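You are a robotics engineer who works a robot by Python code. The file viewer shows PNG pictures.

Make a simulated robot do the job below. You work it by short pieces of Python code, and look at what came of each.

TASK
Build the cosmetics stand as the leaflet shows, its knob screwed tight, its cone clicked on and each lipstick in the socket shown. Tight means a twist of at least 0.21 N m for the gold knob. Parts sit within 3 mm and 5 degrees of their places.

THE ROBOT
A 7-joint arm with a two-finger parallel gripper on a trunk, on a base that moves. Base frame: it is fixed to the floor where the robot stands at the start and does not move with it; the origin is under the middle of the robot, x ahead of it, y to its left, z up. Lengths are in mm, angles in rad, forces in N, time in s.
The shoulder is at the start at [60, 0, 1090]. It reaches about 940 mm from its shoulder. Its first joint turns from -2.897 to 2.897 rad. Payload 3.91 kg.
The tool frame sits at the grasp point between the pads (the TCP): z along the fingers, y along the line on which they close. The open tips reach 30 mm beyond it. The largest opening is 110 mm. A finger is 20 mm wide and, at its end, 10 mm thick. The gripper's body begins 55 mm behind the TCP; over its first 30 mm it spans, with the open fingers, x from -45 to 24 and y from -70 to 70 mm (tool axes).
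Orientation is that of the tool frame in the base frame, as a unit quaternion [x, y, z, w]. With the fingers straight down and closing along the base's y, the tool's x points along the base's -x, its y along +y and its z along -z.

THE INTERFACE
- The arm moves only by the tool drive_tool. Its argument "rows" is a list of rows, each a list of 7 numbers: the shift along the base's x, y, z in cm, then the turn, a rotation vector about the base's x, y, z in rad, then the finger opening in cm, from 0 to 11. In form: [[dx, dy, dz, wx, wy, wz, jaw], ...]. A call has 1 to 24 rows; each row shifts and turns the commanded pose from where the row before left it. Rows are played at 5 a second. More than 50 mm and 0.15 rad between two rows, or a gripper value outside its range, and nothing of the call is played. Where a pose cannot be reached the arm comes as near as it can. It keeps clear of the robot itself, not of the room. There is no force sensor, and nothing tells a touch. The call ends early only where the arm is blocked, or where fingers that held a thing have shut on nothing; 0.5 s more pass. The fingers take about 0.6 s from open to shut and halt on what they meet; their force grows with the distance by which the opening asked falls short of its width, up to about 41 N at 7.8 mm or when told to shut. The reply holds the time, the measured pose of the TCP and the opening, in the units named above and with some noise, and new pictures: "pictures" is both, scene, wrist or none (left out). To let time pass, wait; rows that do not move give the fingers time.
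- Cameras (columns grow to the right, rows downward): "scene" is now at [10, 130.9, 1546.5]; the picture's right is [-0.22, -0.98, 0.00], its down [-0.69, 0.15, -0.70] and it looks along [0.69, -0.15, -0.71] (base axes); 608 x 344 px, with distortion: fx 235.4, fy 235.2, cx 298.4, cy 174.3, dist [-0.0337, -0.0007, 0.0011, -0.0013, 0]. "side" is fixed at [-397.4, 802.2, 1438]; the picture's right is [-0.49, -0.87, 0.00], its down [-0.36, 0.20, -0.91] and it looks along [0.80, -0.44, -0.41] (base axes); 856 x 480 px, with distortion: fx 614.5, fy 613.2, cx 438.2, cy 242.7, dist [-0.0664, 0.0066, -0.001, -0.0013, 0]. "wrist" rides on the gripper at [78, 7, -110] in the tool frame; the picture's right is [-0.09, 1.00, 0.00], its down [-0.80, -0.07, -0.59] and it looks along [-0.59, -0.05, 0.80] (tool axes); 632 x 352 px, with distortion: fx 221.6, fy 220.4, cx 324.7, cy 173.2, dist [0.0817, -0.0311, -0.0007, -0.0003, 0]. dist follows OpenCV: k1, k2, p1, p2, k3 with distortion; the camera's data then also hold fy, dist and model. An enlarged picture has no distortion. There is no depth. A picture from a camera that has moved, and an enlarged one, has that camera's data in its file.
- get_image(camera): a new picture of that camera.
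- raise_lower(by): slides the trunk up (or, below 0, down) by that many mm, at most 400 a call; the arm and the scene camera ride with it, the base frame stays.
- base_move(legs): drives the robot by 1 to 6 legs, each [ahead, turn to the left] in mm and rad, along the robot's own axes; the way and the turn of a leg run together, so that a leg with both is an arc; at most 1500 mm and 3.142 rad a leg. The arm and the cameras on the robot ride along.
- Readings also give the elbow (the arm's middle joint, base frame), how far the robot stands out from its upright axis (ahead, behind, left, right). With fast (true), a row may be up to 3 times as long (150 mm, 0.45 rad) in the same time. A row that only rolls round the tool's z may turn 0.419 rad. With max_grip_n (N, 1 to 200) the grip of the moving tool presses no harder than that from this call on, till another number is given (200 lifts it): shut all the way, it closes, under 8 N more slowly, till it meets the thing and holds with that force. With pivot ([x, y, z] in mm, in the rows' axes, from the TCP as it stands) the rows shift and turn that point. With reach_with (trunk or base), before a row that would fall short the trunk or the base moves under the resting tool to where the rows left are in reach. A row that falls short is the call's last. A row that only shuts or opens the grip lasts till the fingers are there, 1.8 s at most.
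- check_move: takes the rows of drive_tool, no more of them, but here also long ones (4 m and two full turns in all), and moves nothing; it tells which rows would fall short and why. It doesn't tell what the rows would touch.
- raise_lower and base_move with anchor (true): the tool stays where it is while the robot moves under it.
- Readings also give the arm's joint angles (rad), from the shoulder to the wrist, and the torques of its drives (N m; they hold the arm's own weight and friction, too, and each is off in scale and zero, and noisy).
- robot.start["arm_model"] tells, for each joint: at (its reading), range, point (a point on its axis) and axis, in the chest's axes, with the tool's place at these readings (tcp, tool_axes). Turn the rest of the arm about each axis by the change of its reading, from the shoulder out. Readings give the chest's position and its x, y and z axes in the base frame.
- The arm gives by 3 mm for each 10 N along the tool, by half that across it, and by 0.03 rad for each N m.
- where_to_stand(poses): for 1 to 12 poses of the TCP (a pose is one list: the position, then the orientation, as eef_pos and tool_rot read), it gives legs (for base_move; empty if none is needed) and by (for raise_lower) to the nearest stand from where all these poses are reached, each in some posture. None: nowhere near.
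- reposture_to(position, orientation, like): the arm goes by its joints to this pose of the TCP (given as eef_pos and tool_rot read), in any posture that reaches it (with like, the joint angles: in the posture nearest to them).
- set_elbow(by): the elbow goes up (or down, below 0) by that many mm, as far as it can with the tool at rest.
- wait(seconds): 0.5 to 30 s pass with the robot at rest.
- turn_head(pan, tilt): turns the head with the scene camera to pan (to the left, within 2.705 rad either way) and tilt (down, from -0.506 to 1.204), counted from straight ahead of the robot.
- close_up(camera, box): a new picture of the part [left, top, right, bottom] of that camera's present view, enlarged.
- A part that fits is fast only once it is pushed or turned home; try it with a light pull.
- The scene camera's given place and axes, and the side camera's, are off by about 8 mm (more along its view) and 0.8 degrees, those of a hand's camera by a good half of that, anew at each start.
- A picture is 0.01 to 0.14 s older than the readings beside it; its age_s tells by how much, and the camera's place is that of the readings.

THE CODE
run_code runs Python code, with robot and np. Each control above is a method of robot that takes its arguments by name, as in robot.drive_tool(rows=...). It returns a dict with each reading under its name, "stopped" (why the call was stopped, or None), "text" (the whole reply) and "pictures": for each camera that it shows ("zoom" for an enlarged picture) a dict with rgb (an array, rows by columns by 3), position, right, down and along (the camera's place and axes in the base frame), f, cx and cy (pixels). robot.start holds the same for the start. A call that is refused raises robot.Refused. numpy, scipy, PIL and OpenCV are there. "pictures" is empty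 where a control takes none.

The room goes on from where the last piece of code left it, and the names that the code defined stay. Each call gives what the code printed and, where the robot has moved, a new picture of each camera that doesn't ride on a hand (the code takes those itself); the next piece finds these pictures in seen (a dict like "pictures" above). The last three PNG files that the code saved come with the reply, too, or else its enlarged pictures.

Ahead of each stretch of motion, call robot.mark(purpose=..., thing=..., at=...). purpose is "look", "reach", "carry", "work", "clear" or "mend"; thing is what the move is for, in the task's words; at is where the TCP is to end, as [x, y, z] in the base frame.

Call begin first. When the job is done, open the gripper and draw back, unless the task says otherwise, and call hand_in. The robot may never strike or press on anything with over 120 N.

Request:
begin()

```text
The code runs in /workdir/runs/start0.
time: 0.0
eef_pos: [454.5, -145.2, 1037.0]
tool_rot: [0.0, 1.0, 0.0, 0.001]
gripper_width: 109.9
joint angles: [0.241, 0.267, -0.129, 2.04, 0.045, 0.838, -0.396]
joint torques: [0.3, -12.45, 0.11, -6.35, 0.0, 0.04, -0.08]
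elbow: [191.5, -36.6, 1446.7]
trunk travel left (down, up): [-535.0, 75.0]
robot x, y, heading: [1.3, -0.1, -0.0]
stands out: [512.0, 250.0, 258.0, 258.0]
chest position: [0.2, 0.6, 1090.2]
chest axes: [[1.0, 0.0, 0.0], [0.0, 1.0, 0.0], [0.0, 0.0, 1.0]]
head pan, tilt: [-0.218, 0.791]
at 0 s; pictures: scene, side
```

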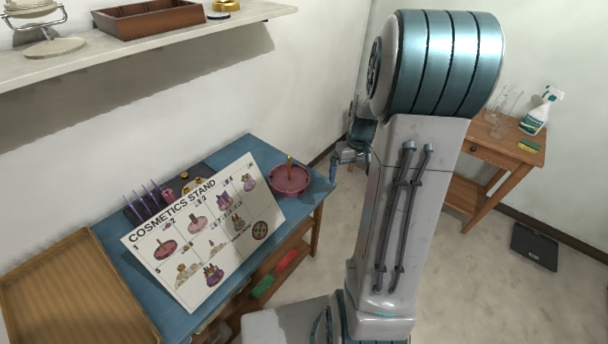

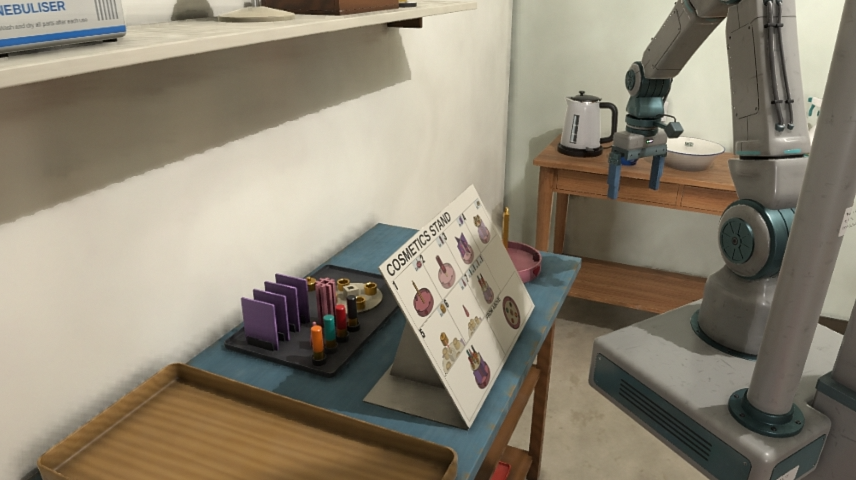

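```python
from PIL import Image
import cv2, json
def save(p,name,scale=1):
    im=Image.fromarray(np.asarray(p['rgb']).astype(np.uint8))
    if scale!=1: im=im.resize((int(im.width*scale),int(im.height*scale)),Image.LANCZOS)
    im.save(name)
print(robot.start.keys())
print(robot.start['arm_model'])
r=robot.close_up(camera='scene',box=[115,145,295,320])
z=r['pictures']['zoom']; print({k:v for k,v in z.items() if k!='rgb'}, z['rgb'].shape)
save(z,'leaf.png')
r=robot.close_up(camera='side',box=[215,250,415,390])
z=r['pictures']['zoom']; print({k:v for k,v in z.items() if k!='rgb'}, z['rgb'].shape)
save(z,'parts.png')
print(r['text'])
```

```text
dict_keys(['stopped', 'text', 'time', 'eef_pos', 'tool_rot', 'gripper_width', 'joint angles', 'joint torques', 'elbow', 'trunk travel left (down, up)', 'robot x, y, heading', 'stands out', 'chest position', 'chest axes', 'head pan, tilt', 'pictures', 'arm_model'])
{'at': [0.2412, 0.26634, -0.12898, 2.03959, 0.04538, 0.83811, -0.39584], 'range': [[-2.86234, 2.86234], [-1.46608, 2.05949], [-2.56563, 2.56563], [0.03491, 2.56563], [-2.86234, 2.86234], [-2.00713, 2.00713], [-3.00197, 3.00197]], 'point': [[60.0, 0.0, -159.9], [60.0, 0.0, 0.1], [89.1, -7.2, 110.0], [191.0, -37.3, 356.8], [291.8, -77.6, 310.0], [455.1, -145.8, 150.8], [455.1, -145.8, 80.8]], 'axis': [[0.0, 0.0, -1.0], [0.2388, 0.9711, 0.0], [0.2556, -0.0629, 0.9647], [0.3573, 0.9334, -0.0338], [0.6859, -0.2868, -0.6688], [0.3856, 0.9227, -0.0001], [0.0001, -0.0002, -1.0]], 'slides': [False, False, False, False, False, False, False], 'tcp': [455.1, -145.8, -54.2], 'tool_axes': [[-1.0, 0.0, -0.0001], [0.0, 1.0, -0.0002], [0.0001, -0.0002, -1.0]]}
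{'position': array([  10. ,  130.9, 1546.5]), 'right': array([-0.2164, -0.9763,  0.    ]), 'down': array([-0.6936,  0.1537, -0.7038]), 'along': array([ 0.6871, -0.1523, -0.7104]), 'f': 450.3, 'cx': 488.1, 'cy': 57.6, 'age_s': 0.032} (346, 608, 3)
{'position': array([-397.4,  802.2, 1438. ]), 'right': array([-0.4875, -0.8731,  0.    ]), 'down': array([-0.3582,  0.2   , -0.912 ]), 'along': array([ 0.7963, -0.4445, -0.4103]), 'f': 2069.9, 'cx': 847.2, 'cy': -24.6, 'age_s': 0.026} (479, 856, 3)
3.37 times; it has an f, cx and cy of its own
at 0 s; pictures: leaf.png, parts.png
```

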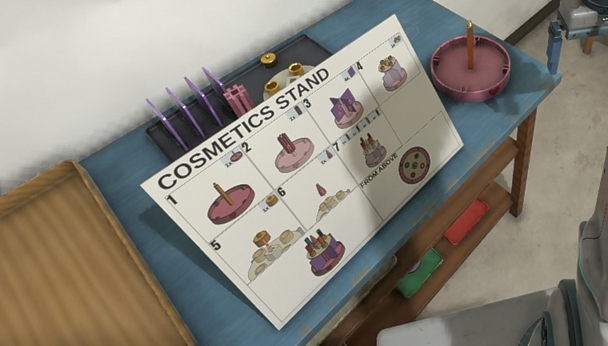

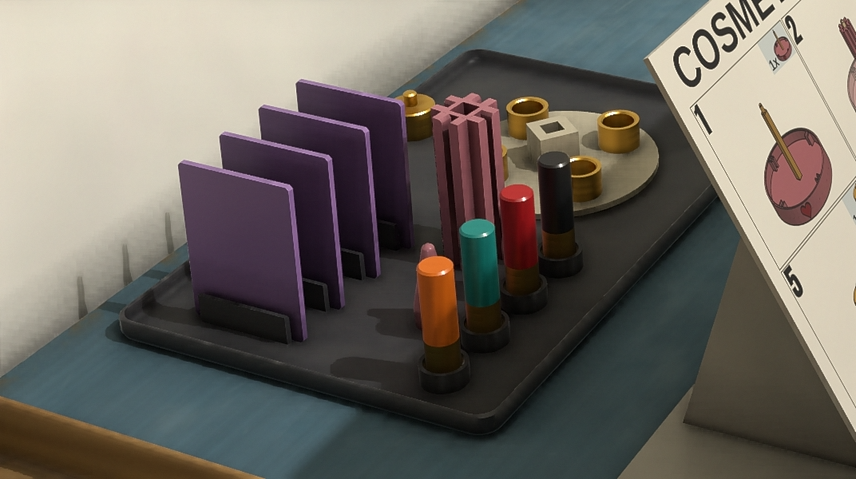

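```python
def cu(cam,box,name,scale=1):
    r=robot.close_up(camera=cam,box=box)
    z=r['pictures']['zoom']; save(z,name,scale); return z
z1=cu('scene',[125,205,225,262],'a.png',2)
z2=cu('scene',[185,160,285,217],'b.png',2)
z3=cu('scene',[195,200,295,257],'c.png',2)
```

```text
at 0 s; pictures: a.png, b.png, c.png
```

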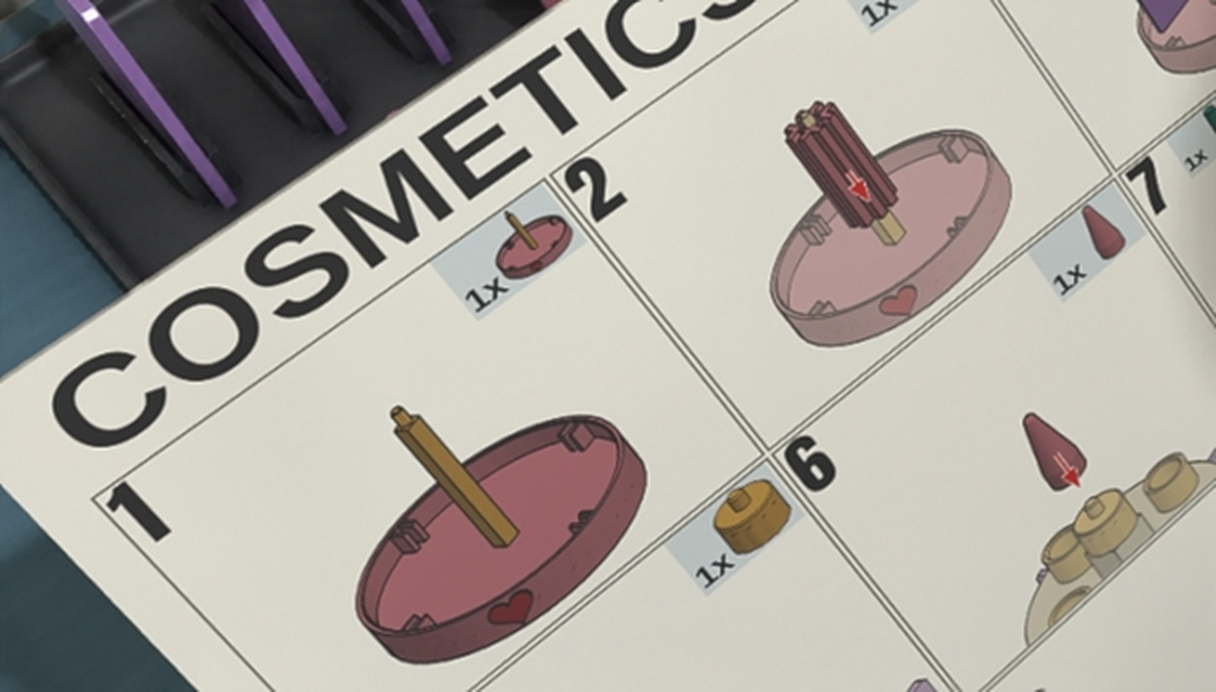

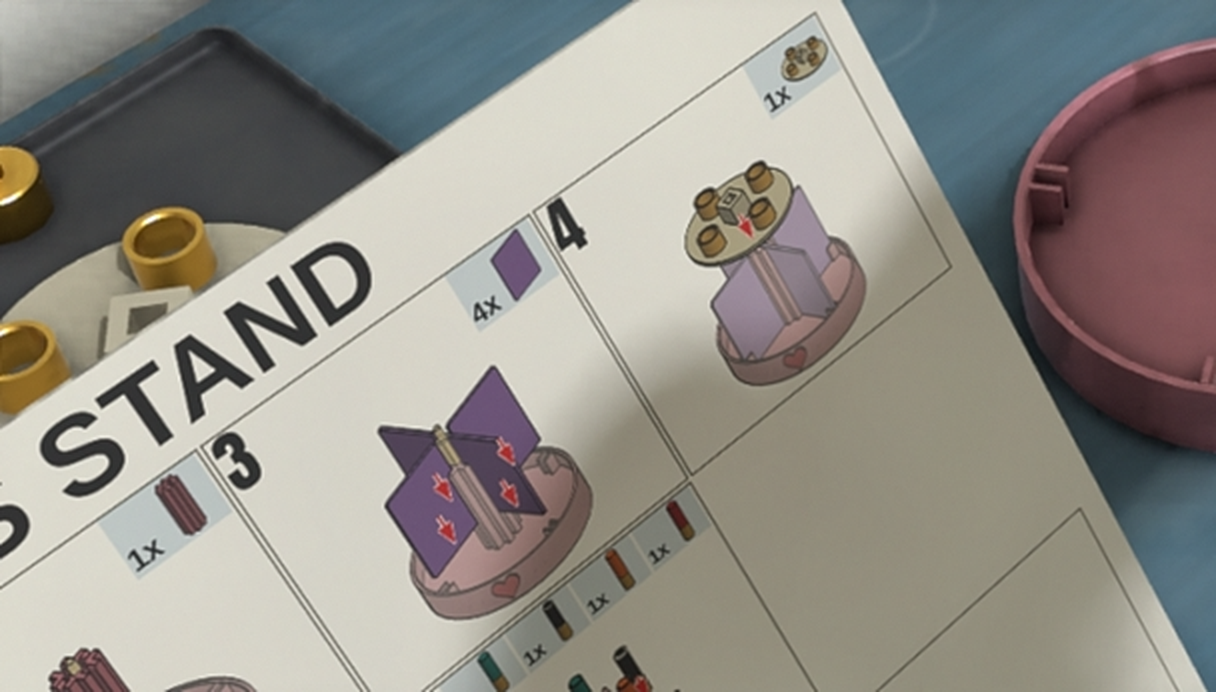

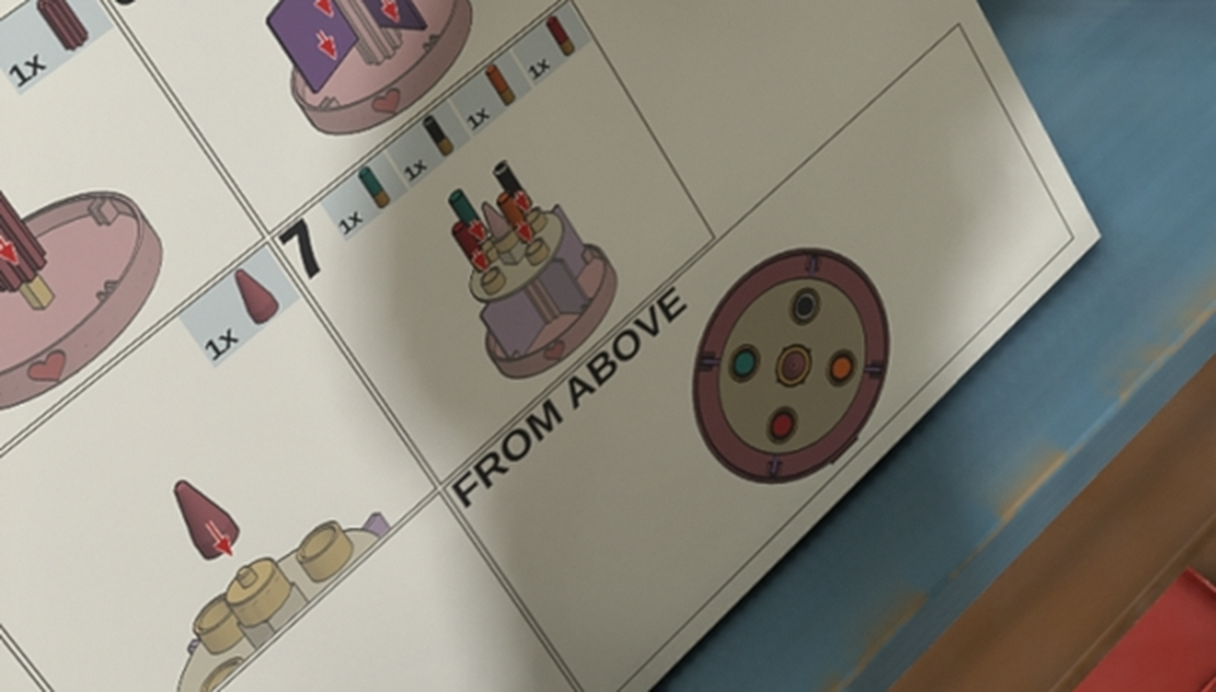

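```python
z4=cu('scene',[150,238,250,295],'a.png',2)
z5=cu('side',[375,180,545,320],'b.png',2)
z6=cu('side',[395,270,555,410],'c.png',2)
```

```text
at 0 s; pictures: a.png, b.png, c.png
```

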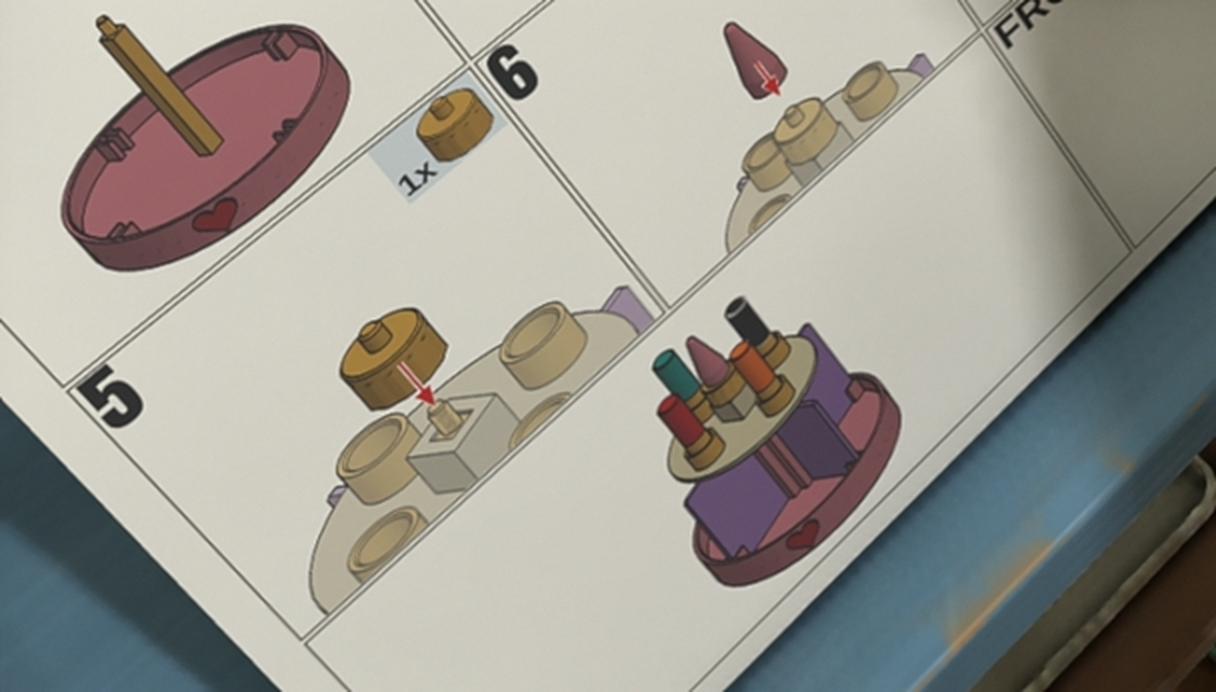

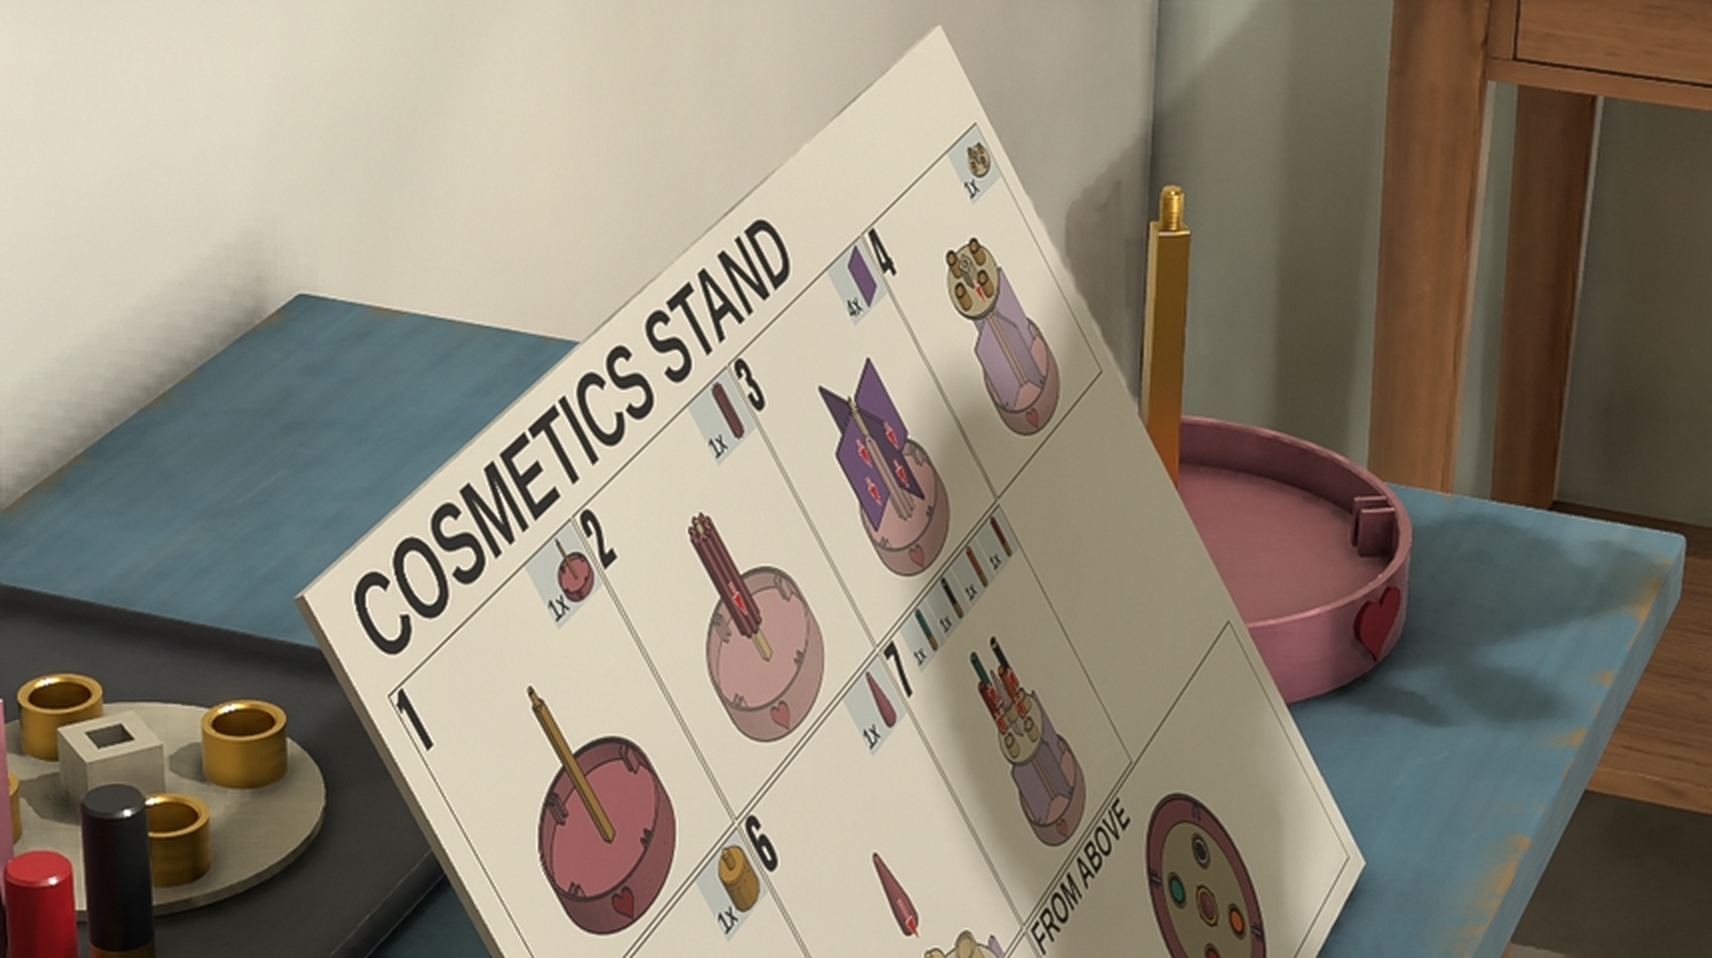

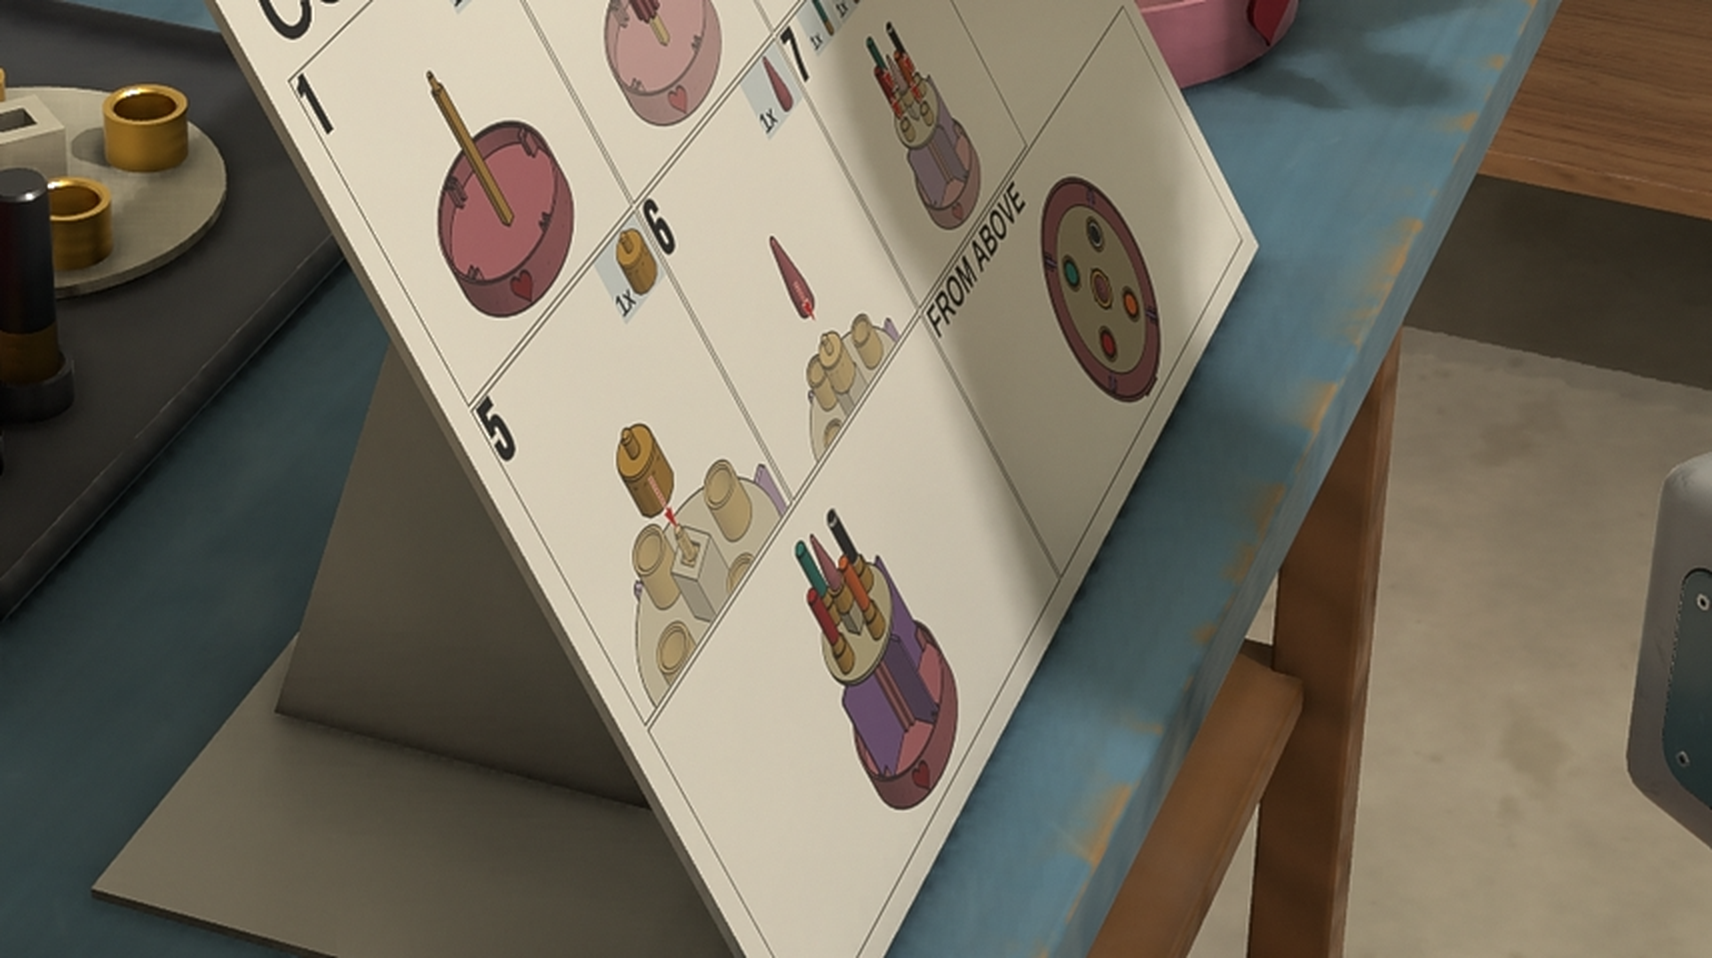

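```python
zb=cu('scene',[262,148,322,200],'a.png',2)
print({k:v for k,v in zb.items() if k!='rgb'})
r=robot.get_image(camera='wrist'); w0=r['pictures']['wrist']; save(w0,'b.png',2)
print({k:v for k,v in w0.items() if k!='rgb'})
zt=cu('scene',[118,158,222,230],'c.png',2)
print({k:v for k,v in robot.start['pictures']['scene'].items() if k!='rgb'})
```

```text
{'position': array([  10. ,  130.9, 1546.5]), 'right': array([-0.2164, -0.9763,  0.    ]), 'down': array([-0.6936,  0.1537, -0.7038]), 'along': array([ 0.6871, -0.1523, -0.7104]), 'f': 1561.8, 'cx': 346.5, 'cy': 174.5, 'age_s': 0.032}
{'position': array([ 377.2, -138. , 1146.5]), 'right': array([ 8.850e-02,  9.961e-01, -2.000e-04]), 'down': array([ 0.8017, -0.0712,  0.5935]), 'along': array([ 0.5911, -0.0527, -0.8049]), 'f': 221.6, 'cx': 324.7, 'cy': 173.2, 'fy': 220.4, 'dist': array([ 0.0817, -0.0311, -0.0007, -0.0003,  0.    ]), 'model': 'radial', 'age_s': 0.045}
{'position': array([  10. ,  130.9, 1546.5]), 'right': array([-0.2164, -0.9763,  0.    ]), 'down': array([-0.6936,  0.1537, -0.7038]), 'along': array([ 0.6871, -0.1523, -0.7104]), 'f': 235.4, 'cx': 298.4, 'cy': 174.3, 'fy': 235.2, 'dist': array([-0.0337, -0.0007,  0.0011, -0.0013,  0.    ]), 'model': 'radial', 'age_s': 0.032}
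at 0 s; pictures: a.png, b.png, c.png
```

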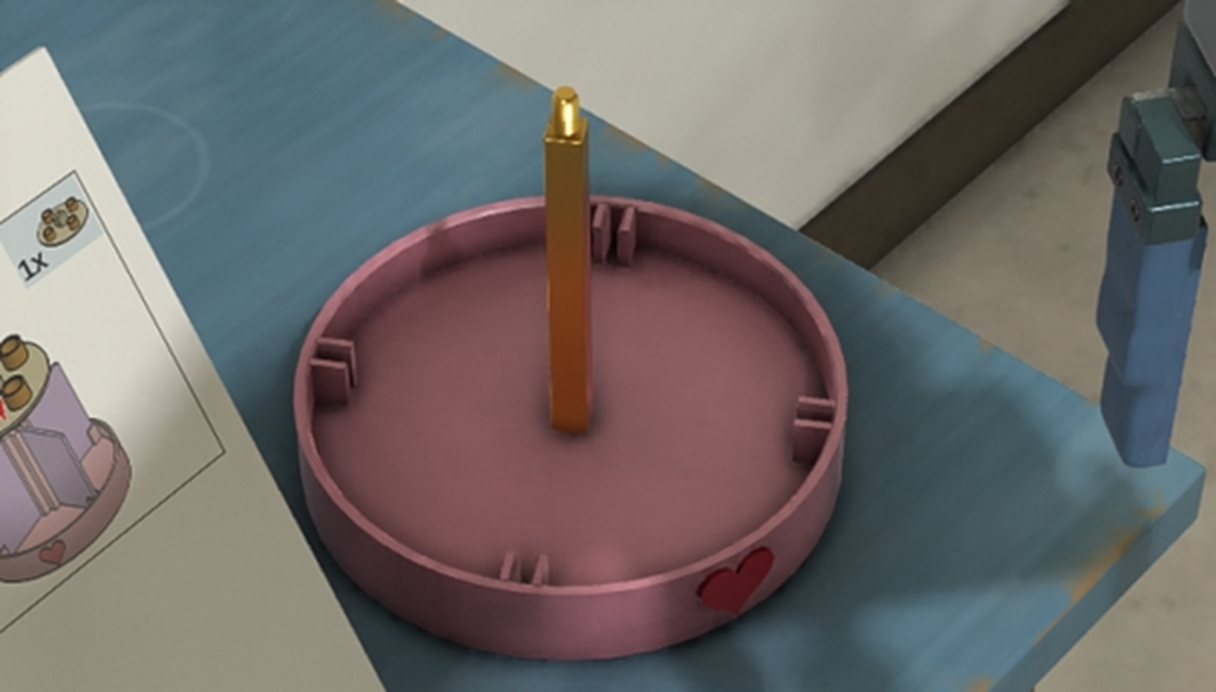

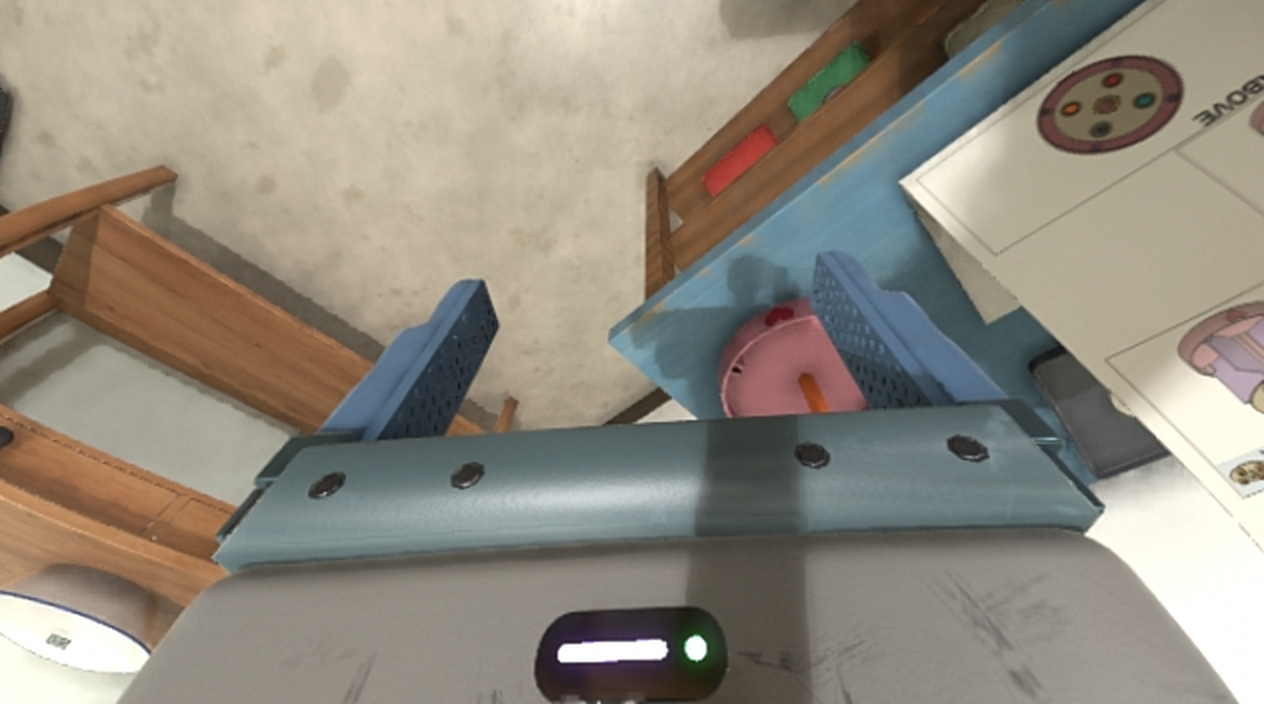

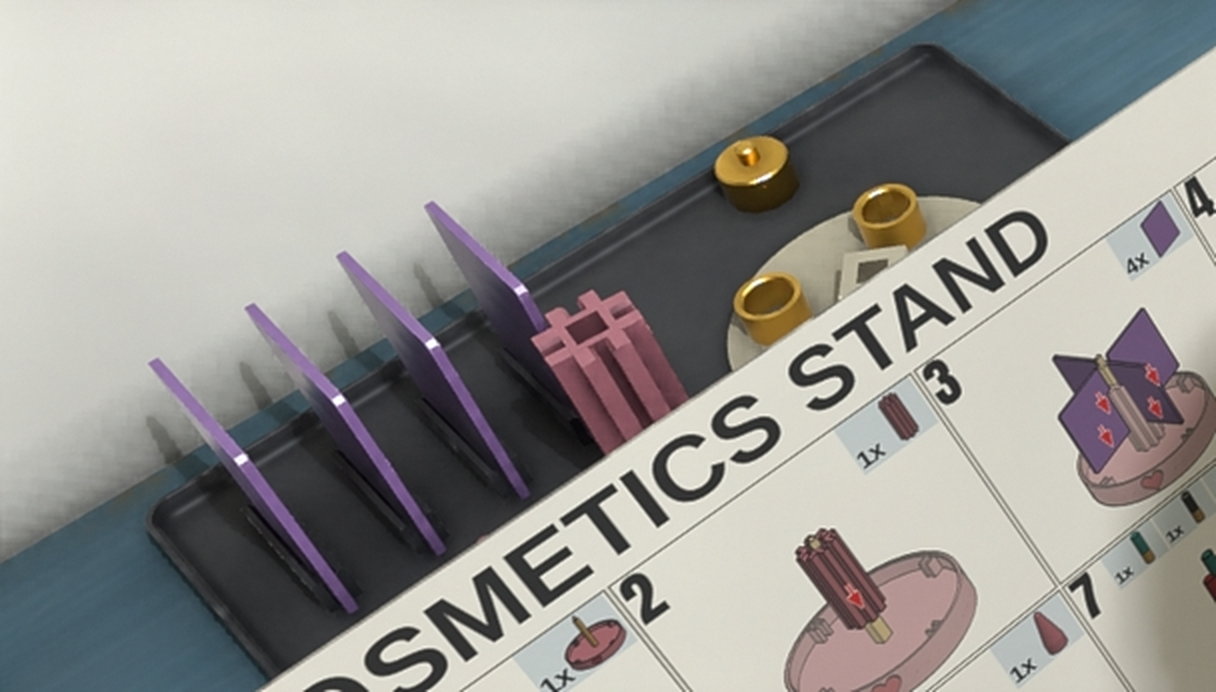

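```python
from scipy.spatial.transform import Rotation as Rot
from scipy.optimize import least_squares
np.set_printoptions(precision=2,suppress=True,linewidth=160)
def camR(p):
    R=np.stack([p['right'],p['down'],p['along']],1).astype(float)
    u,s,vt=np.linalg.svd(R); return u@vt
def norm_xy(p,u,v):
    fy=p.get('fy',p['f'])
    if 'dist' in p:
        K=np.array([[p['f'],0,p['cx']],[0,fy,p['cy']],[0,0,1.]])
        q=cv2.undistortPointsIter(np.array([[[u,v]]],float),K,np.array(p['dist'],float),None,None,(3,100,1e-9))[0,0]
        return q
    return np.array([(u-p['cx'])/p['f'],(v-p['cy'])/fy])
def ray(p,u,v,s=1):
    u=(u+0.5)/s-0.5; v=(v+0.5)/s-0.5
    q=norm_xy(p,u,v); d=camR(p)@np.array([q[0],q[1],1]); return np.array(p['position'],float),d/np.linalg.norm(d)
def tri(*rays):
    A=np.zeros((3,3));b=np.zeros(3)
    for o,d in rays:
        M=np.eye(3)-np.outer(d,d);A+=M;b+=M@o
    x=np.linalg.solve(A,b)
    return x,np.array([np.linalg.norm(np.cross(x-o,d)) for o,d in rays])
def onz(r,z):
    o,d=r; return o+d*(z-o[2])/d[2]
def proj(p,X,s=1):
    X=np.atleast_2d(X).astype(float); c=(X-p['position'])@camR(p); x=c[:,0]/c[:,2]; y=c[:,1]/c[:,2]
    if 'dist' in p:
        k1,k2,p1,p2,k3=p['dist']; r2=x*x+y*y; k=1+k1*r2+k2*r2*r2+k3*r2**3
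        x,y=x*k+2*p1*x*y+p2*(r2+2*x*x), y*k+p1*(r2+2*y*y)+2*p2*x*y
    uv=np.stack([p['f']*x+p['cx'],p.get('fy',p['f'])*y+p['cy']],1)
    return (uv+0.5)*s-0.5
zp=cu('side',[215,250,415,390],'parts.png',2)
zl=cu('scene',[115,145,295,320],'leaf.png',2)
print('post tip',tri(ray(zb,566,92,2),ray(z5,1172,188,2)))
print('leaflet TR',tri(ray(zb,42,47,2),ray(z5,940,26,2)))
print('table corner',tri(ray(zb,1204,468,2),ray(z5,1685,535,2)), tri(ray(zb,1204,468,2),ray(z5,1685,535,2),ray(w0,609,337,2)))
print('leaflet BR',tri(ray(z3,1100,236,2),ray(z5,1365,862,2)),tri(ray(z3,1100,236,2),ray(z5,1365,862,2),ray(w0,900,182,2)))
print('leaflet TL',tri(ray(zl,141,185),ray(z5,305,595,2)))
print('knob tip',tri(ray(zt,748,147,2),ray(zp,412,92)))
print('col top',tri(ray(zt,587,326,2),ray(zp,465,106)))
print('pl1 near top',tri(ray(zt,241,460,2),ray(zp,291,186)))
print('pl1 far top',tri(ray(zt,155,362,2),ray(zp,181,162)))
print('pl4 near top',tri(ray(zt,521,289,2),ray(zp,402,100)))
print('pl4 far top',tri(ray(zt,430,204,2),ray(zp,298,81)))
print('socket far',tri(ray(zt,886,205,2),ray(zp,527,105)))
```

```text
post tip (array([709.06,   9.01, 928.76]), array([10.34, 10.34]))
leaflet TR (array([ 630.35,  154.97, 1035.75]), array([10.62, 10.62]))
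table corner (array([ 659.69, -195.97,  767.11]), array([10.38, 10.38])) (array([ 654.88, -199.28,  764.21]), array([16.9 ,  3.86, 13.04]))
leaflet BR (array([515.59,  62.65, 773.23]), array([10.23, 10.23])) (array([513.57,  60.  , 769.9 ]), array([14.56,  5.94,  8.66]))
leaflet TL (array([ 368.43,  483.  , 1035.79]), array([10.1, 10.1]))
knob tip (array([825.  , 461.52, 808.5 ]), array([12.41, 12.41]))
col top (array([655.86, 478.75, 879.51]), array([11.64, 11.64]))
pl1 near top (array([615.21, 592.75, 878.66]), array([11.89, 11.89]))
pl1 far top (array([673.86, 638.49, 877.71]), array([12.06, 12.06]))
pl4 near top (array([682.72, 507.99, 878.74]), array([11.61, 11.61]))
pl4 far top (array([741.28, 553.82, 877.27]), array([12.15, 12.15]))
socket far (array([778.72, 398.15, 803.01]), array([11.91, 11.91]))
at 0 s; pictures: parts.png, leaf.png
```

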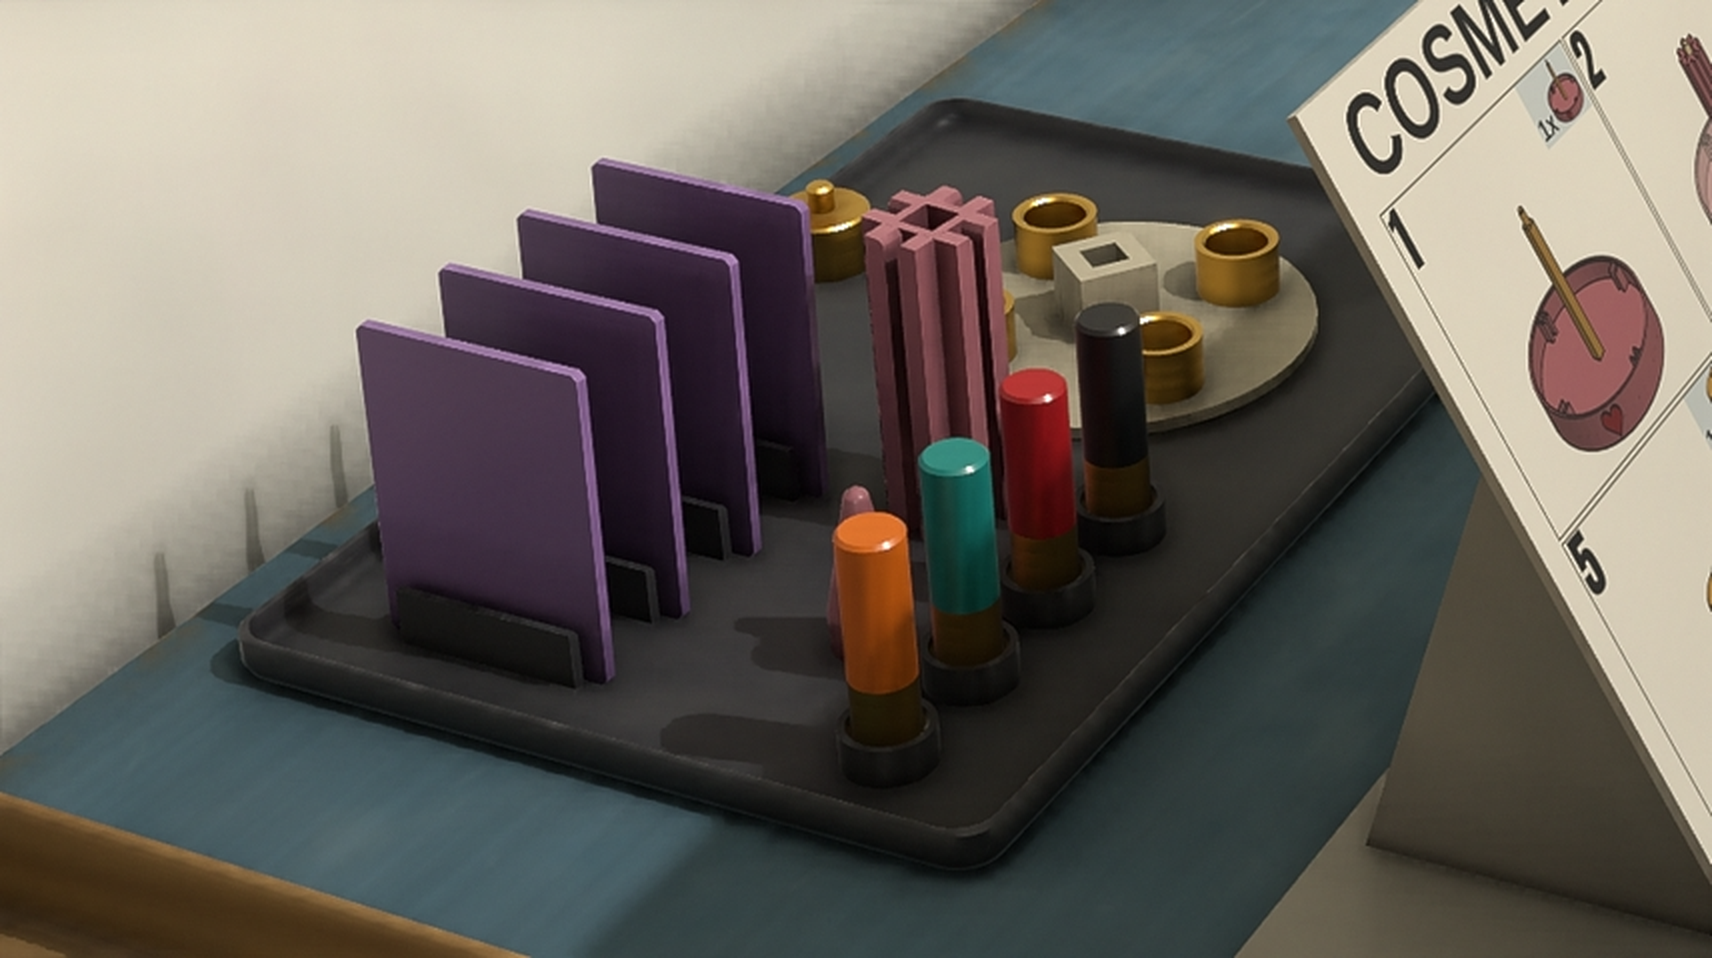

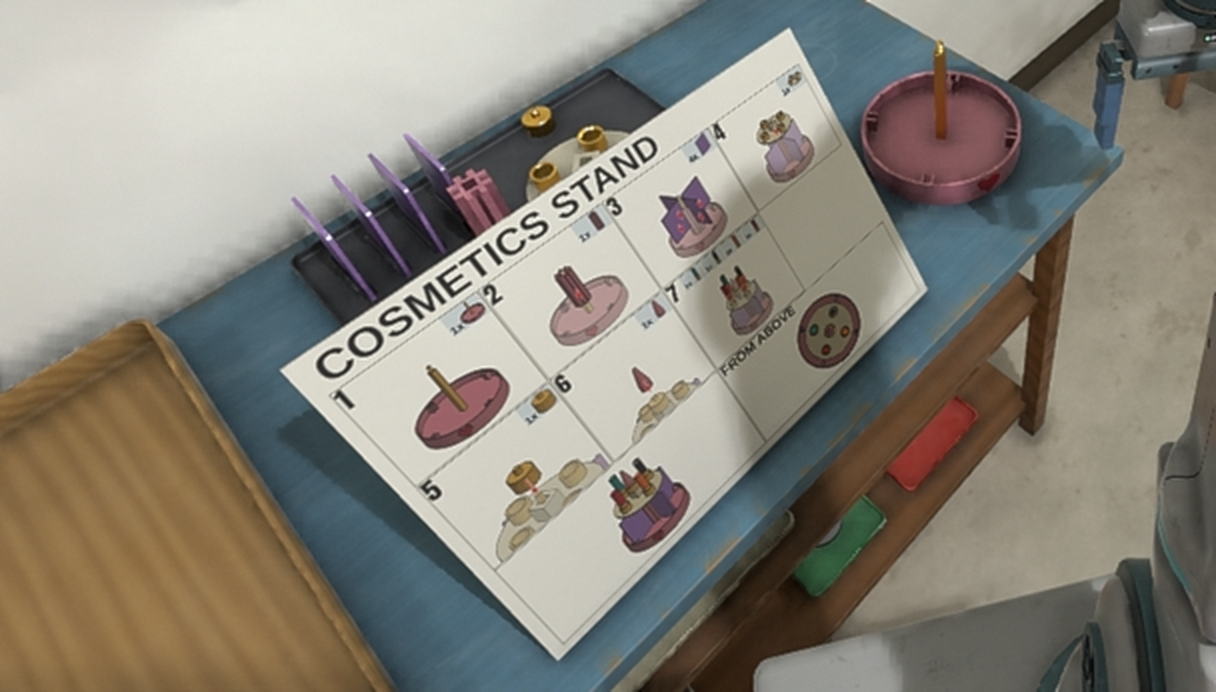

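```python
S0=robot.start['pictures']['scene']; D0=robot.start['pictures']['side']
za=cu('side',[440,240,856,480],'a.png',1.5)
zc=cu('scene',[150,200,400,344],'b.png',2)
zd=cu('scene',[0,0,320,180],'c.png',2)
print('shelf corner',tri(ray(S0,297,8),ray(D0,476,3)))
print('table back corner',tri(ray(S0,248,133),ray(D0,379,223)))
print('platform corner',tri(ray(S0,242,316),ray(D0,594,340)))
def quat(yaw,pitch=0):
    # yaw: heading of the tool's -x ; pitch>0 leans the fingers outward
    R=Rot.from_euler('z',yaw)*Rot.from_euler('y',-pitch)*Rot.from_quat([0,1,0,0])
    return R
th=np.radians(38.6)
P=[[825,461,820],[656,479,880],[645,615,880],[709,9,1050],[709,9,880]]
for pit in [0,0.2,0.35]:
    r=robot.where_to_stand(poses=[p+list(quat(th,pit).as_quat()) for p in P]); print(pit,r['text'])
```

```text
shelf corner (array([1005.06,  -87.69, 1368.4 ]), array([8.71, 8.71]))
table back corner (array([1106.77,  164.58,  780.4 ]), array([12.92, 12.92]))
platform corner (array([173.97, 222.46, 929.58]), array([8.38, 8.38]))
0 legs: None
by: None
0.2 legs: [[0.0, 0.464], [167.7, 0.0], [0.0, 0.059]]
by: 0.0
0.35 legs: [[0.0, 0.464], [167.7, 0.0], [0.0, 0.059]]
by: 0.0
at 0 s; pictures: scene, side, a.png, b.png, c.png
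```

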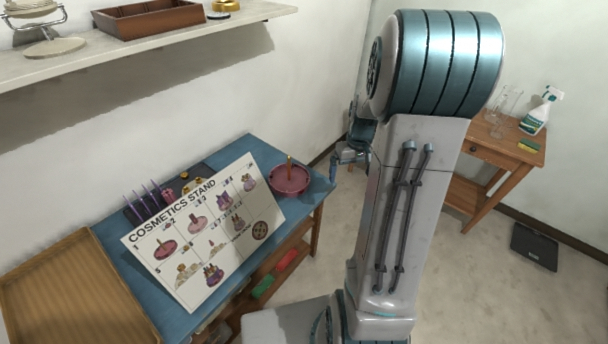

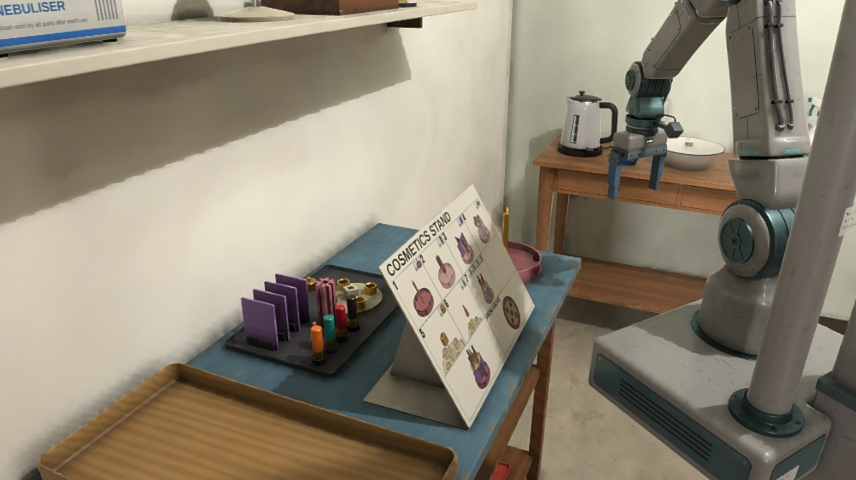

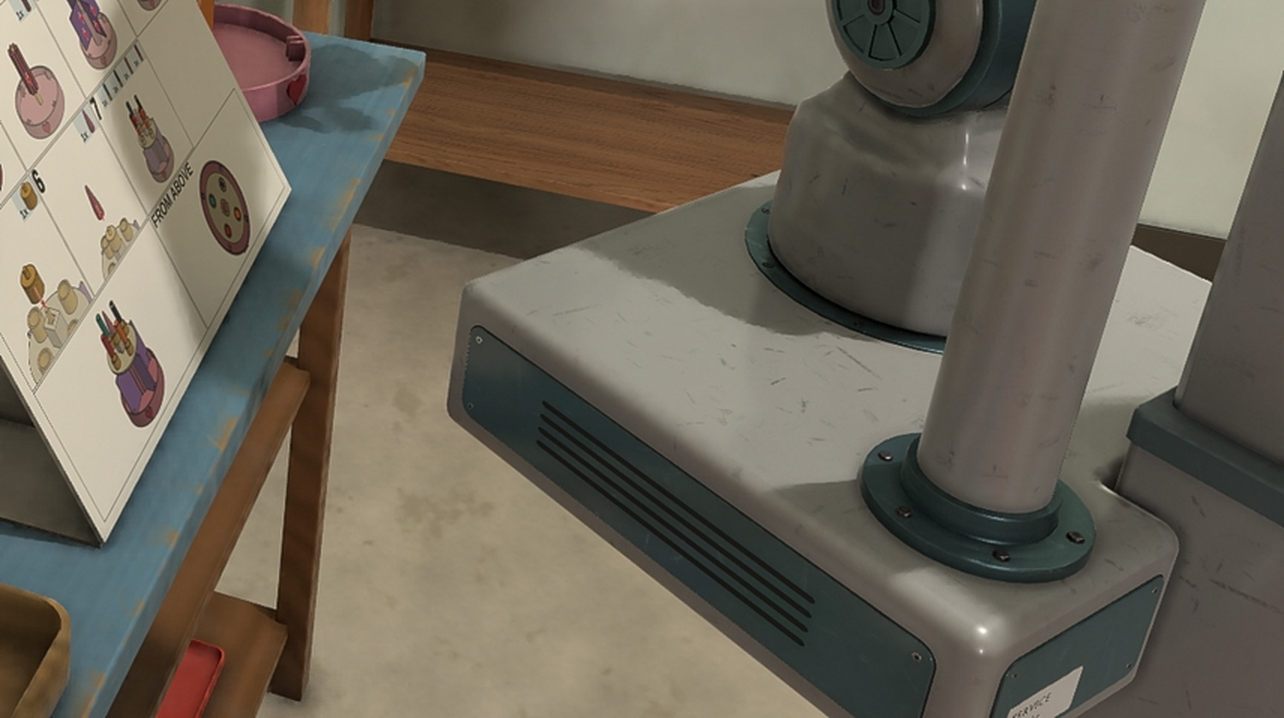

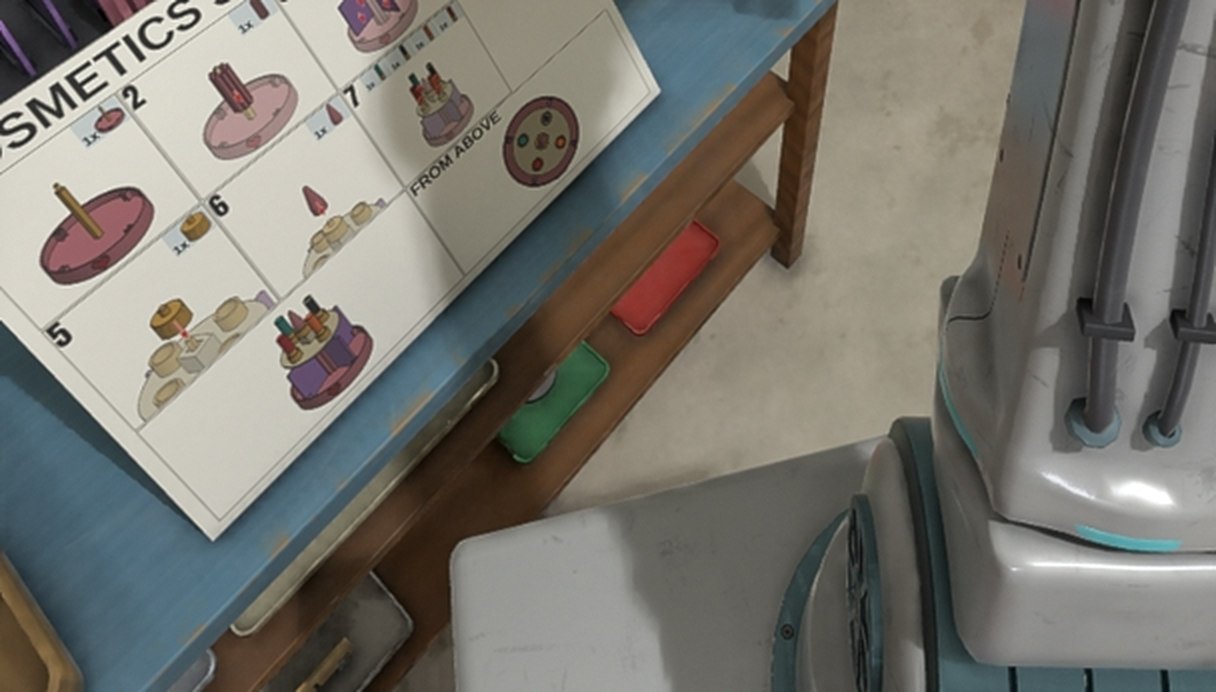

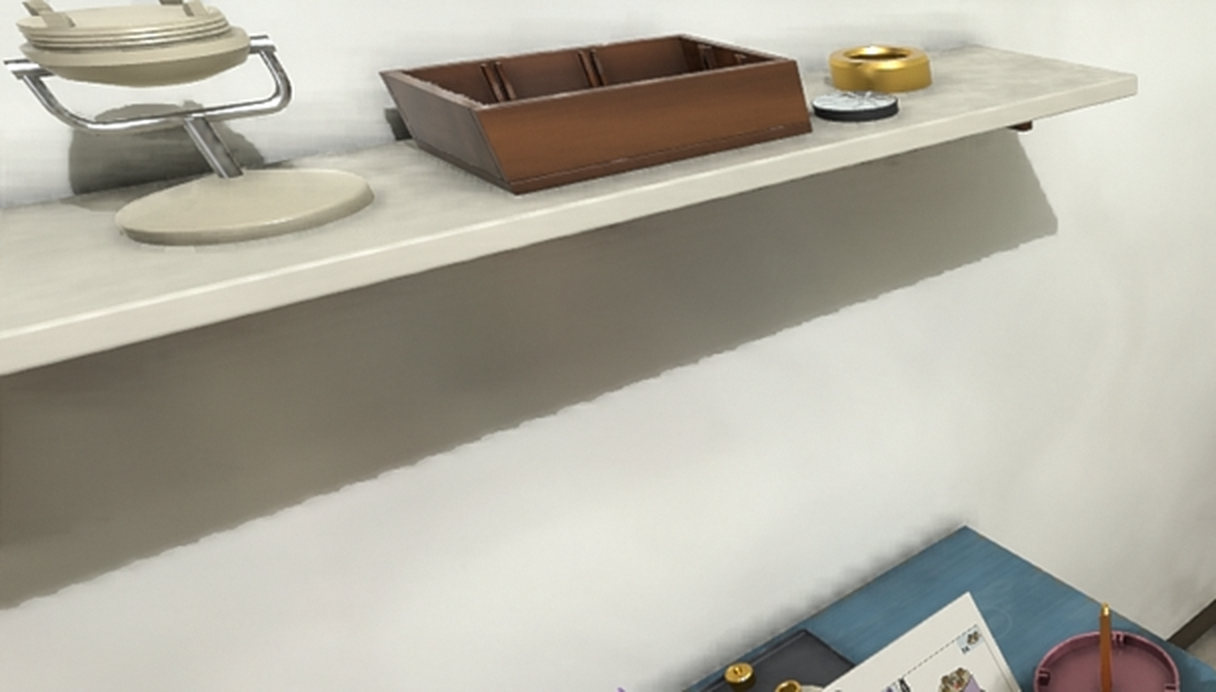

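```python
U=np.array([np.cos(th),np.sin(th),0]); V=np.array([-np.sin(th),np.cos(th),0]); Z=np.array([0,0,1.])
def uv(p): return np.array([p@U,p@V,p[2]])
def W(u,v,z): return u*U+v*V+z*Z
print('leg foot',uv(onz(ray(zc,789,268,2),0)), uv(onz(ray(za,301,700,1.5),0)))
x,e=tri(ray(zc,793,105,2),ray(za,309,372,1.5));print('mid shelf',uv(x),e)
x,e=tri(ray(zc,776,210,2),ray(za,287,626,1.5));print('low shelf',uv(x),e)
for p in [(835,5),(140,690)]: print('table edge',uv(onz(ray(zc,*p,2),770)))
for pit in [0,0.05,0.1,0.15]:
  for p in [[825,461,820],[645,615,880]]:
    r=robot.where_to_stand(poses=[p+list(quat(th,pit).as_quat())]); L=r['legs']
    if L:
        h=0;c=np.zeros(3)
        for a,t in L: c+=a*np.array([np.cos(h+t/2),np.sin(h+t/2),0]);h+=t
        print(pit,p,c,uv(c),np.degrees(h),r['by'])
    else: print(pit,p,L)
```

```text
leg foot [ 467.14 -533.89    0.  ] [ 437.85 -535.99    0.  ]
mid shelf [ 465.63 -519.99  433.6 ] [11.46 11.46]
low shelf [ 483.65 -545.17   97.84] [24.99 24.99]
table edge [ 393.18 -444.98  770.  ]
table edge [420.14 219.67 770.  ]
0 [825, 461, 820] [1200.21  824.63    0.  ] [1452.46 -104.32    0.  ] 0.0 0.0
0 [645, 615, 880] [149.97  75.05   0.  ] [164.03 -34.91   0.  ] 29.965692685342056 0.0
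0.05 [825, 461, 820] [1200.21  824.63    0.  ] [1452.46 -104.32    0.  ] 0.0 0.0
0.05 [645, 615, 880] [149.97  75.05   0.  ] [164.03 -34.91   0.  ] 29.965692685342056 0.0
0.1 [825, 461, 820] None
0.1 [645, 615, 880] [149.97  75.05   0.  ] [164.03 -34.91   0.  ] 29.965692685342056 0.0
0.15 [825, 461, 820] [149.97  75.05   0.  ] [164.03 -34.91   0.  ] 29.965692685342056 0.0
0.15 [645, 615, 880] [149.97  75.05   0.  ] [164.03 -34.91   0.  ] 29.965692685342056 0.0
at 0 s; pictures: scene, side
```

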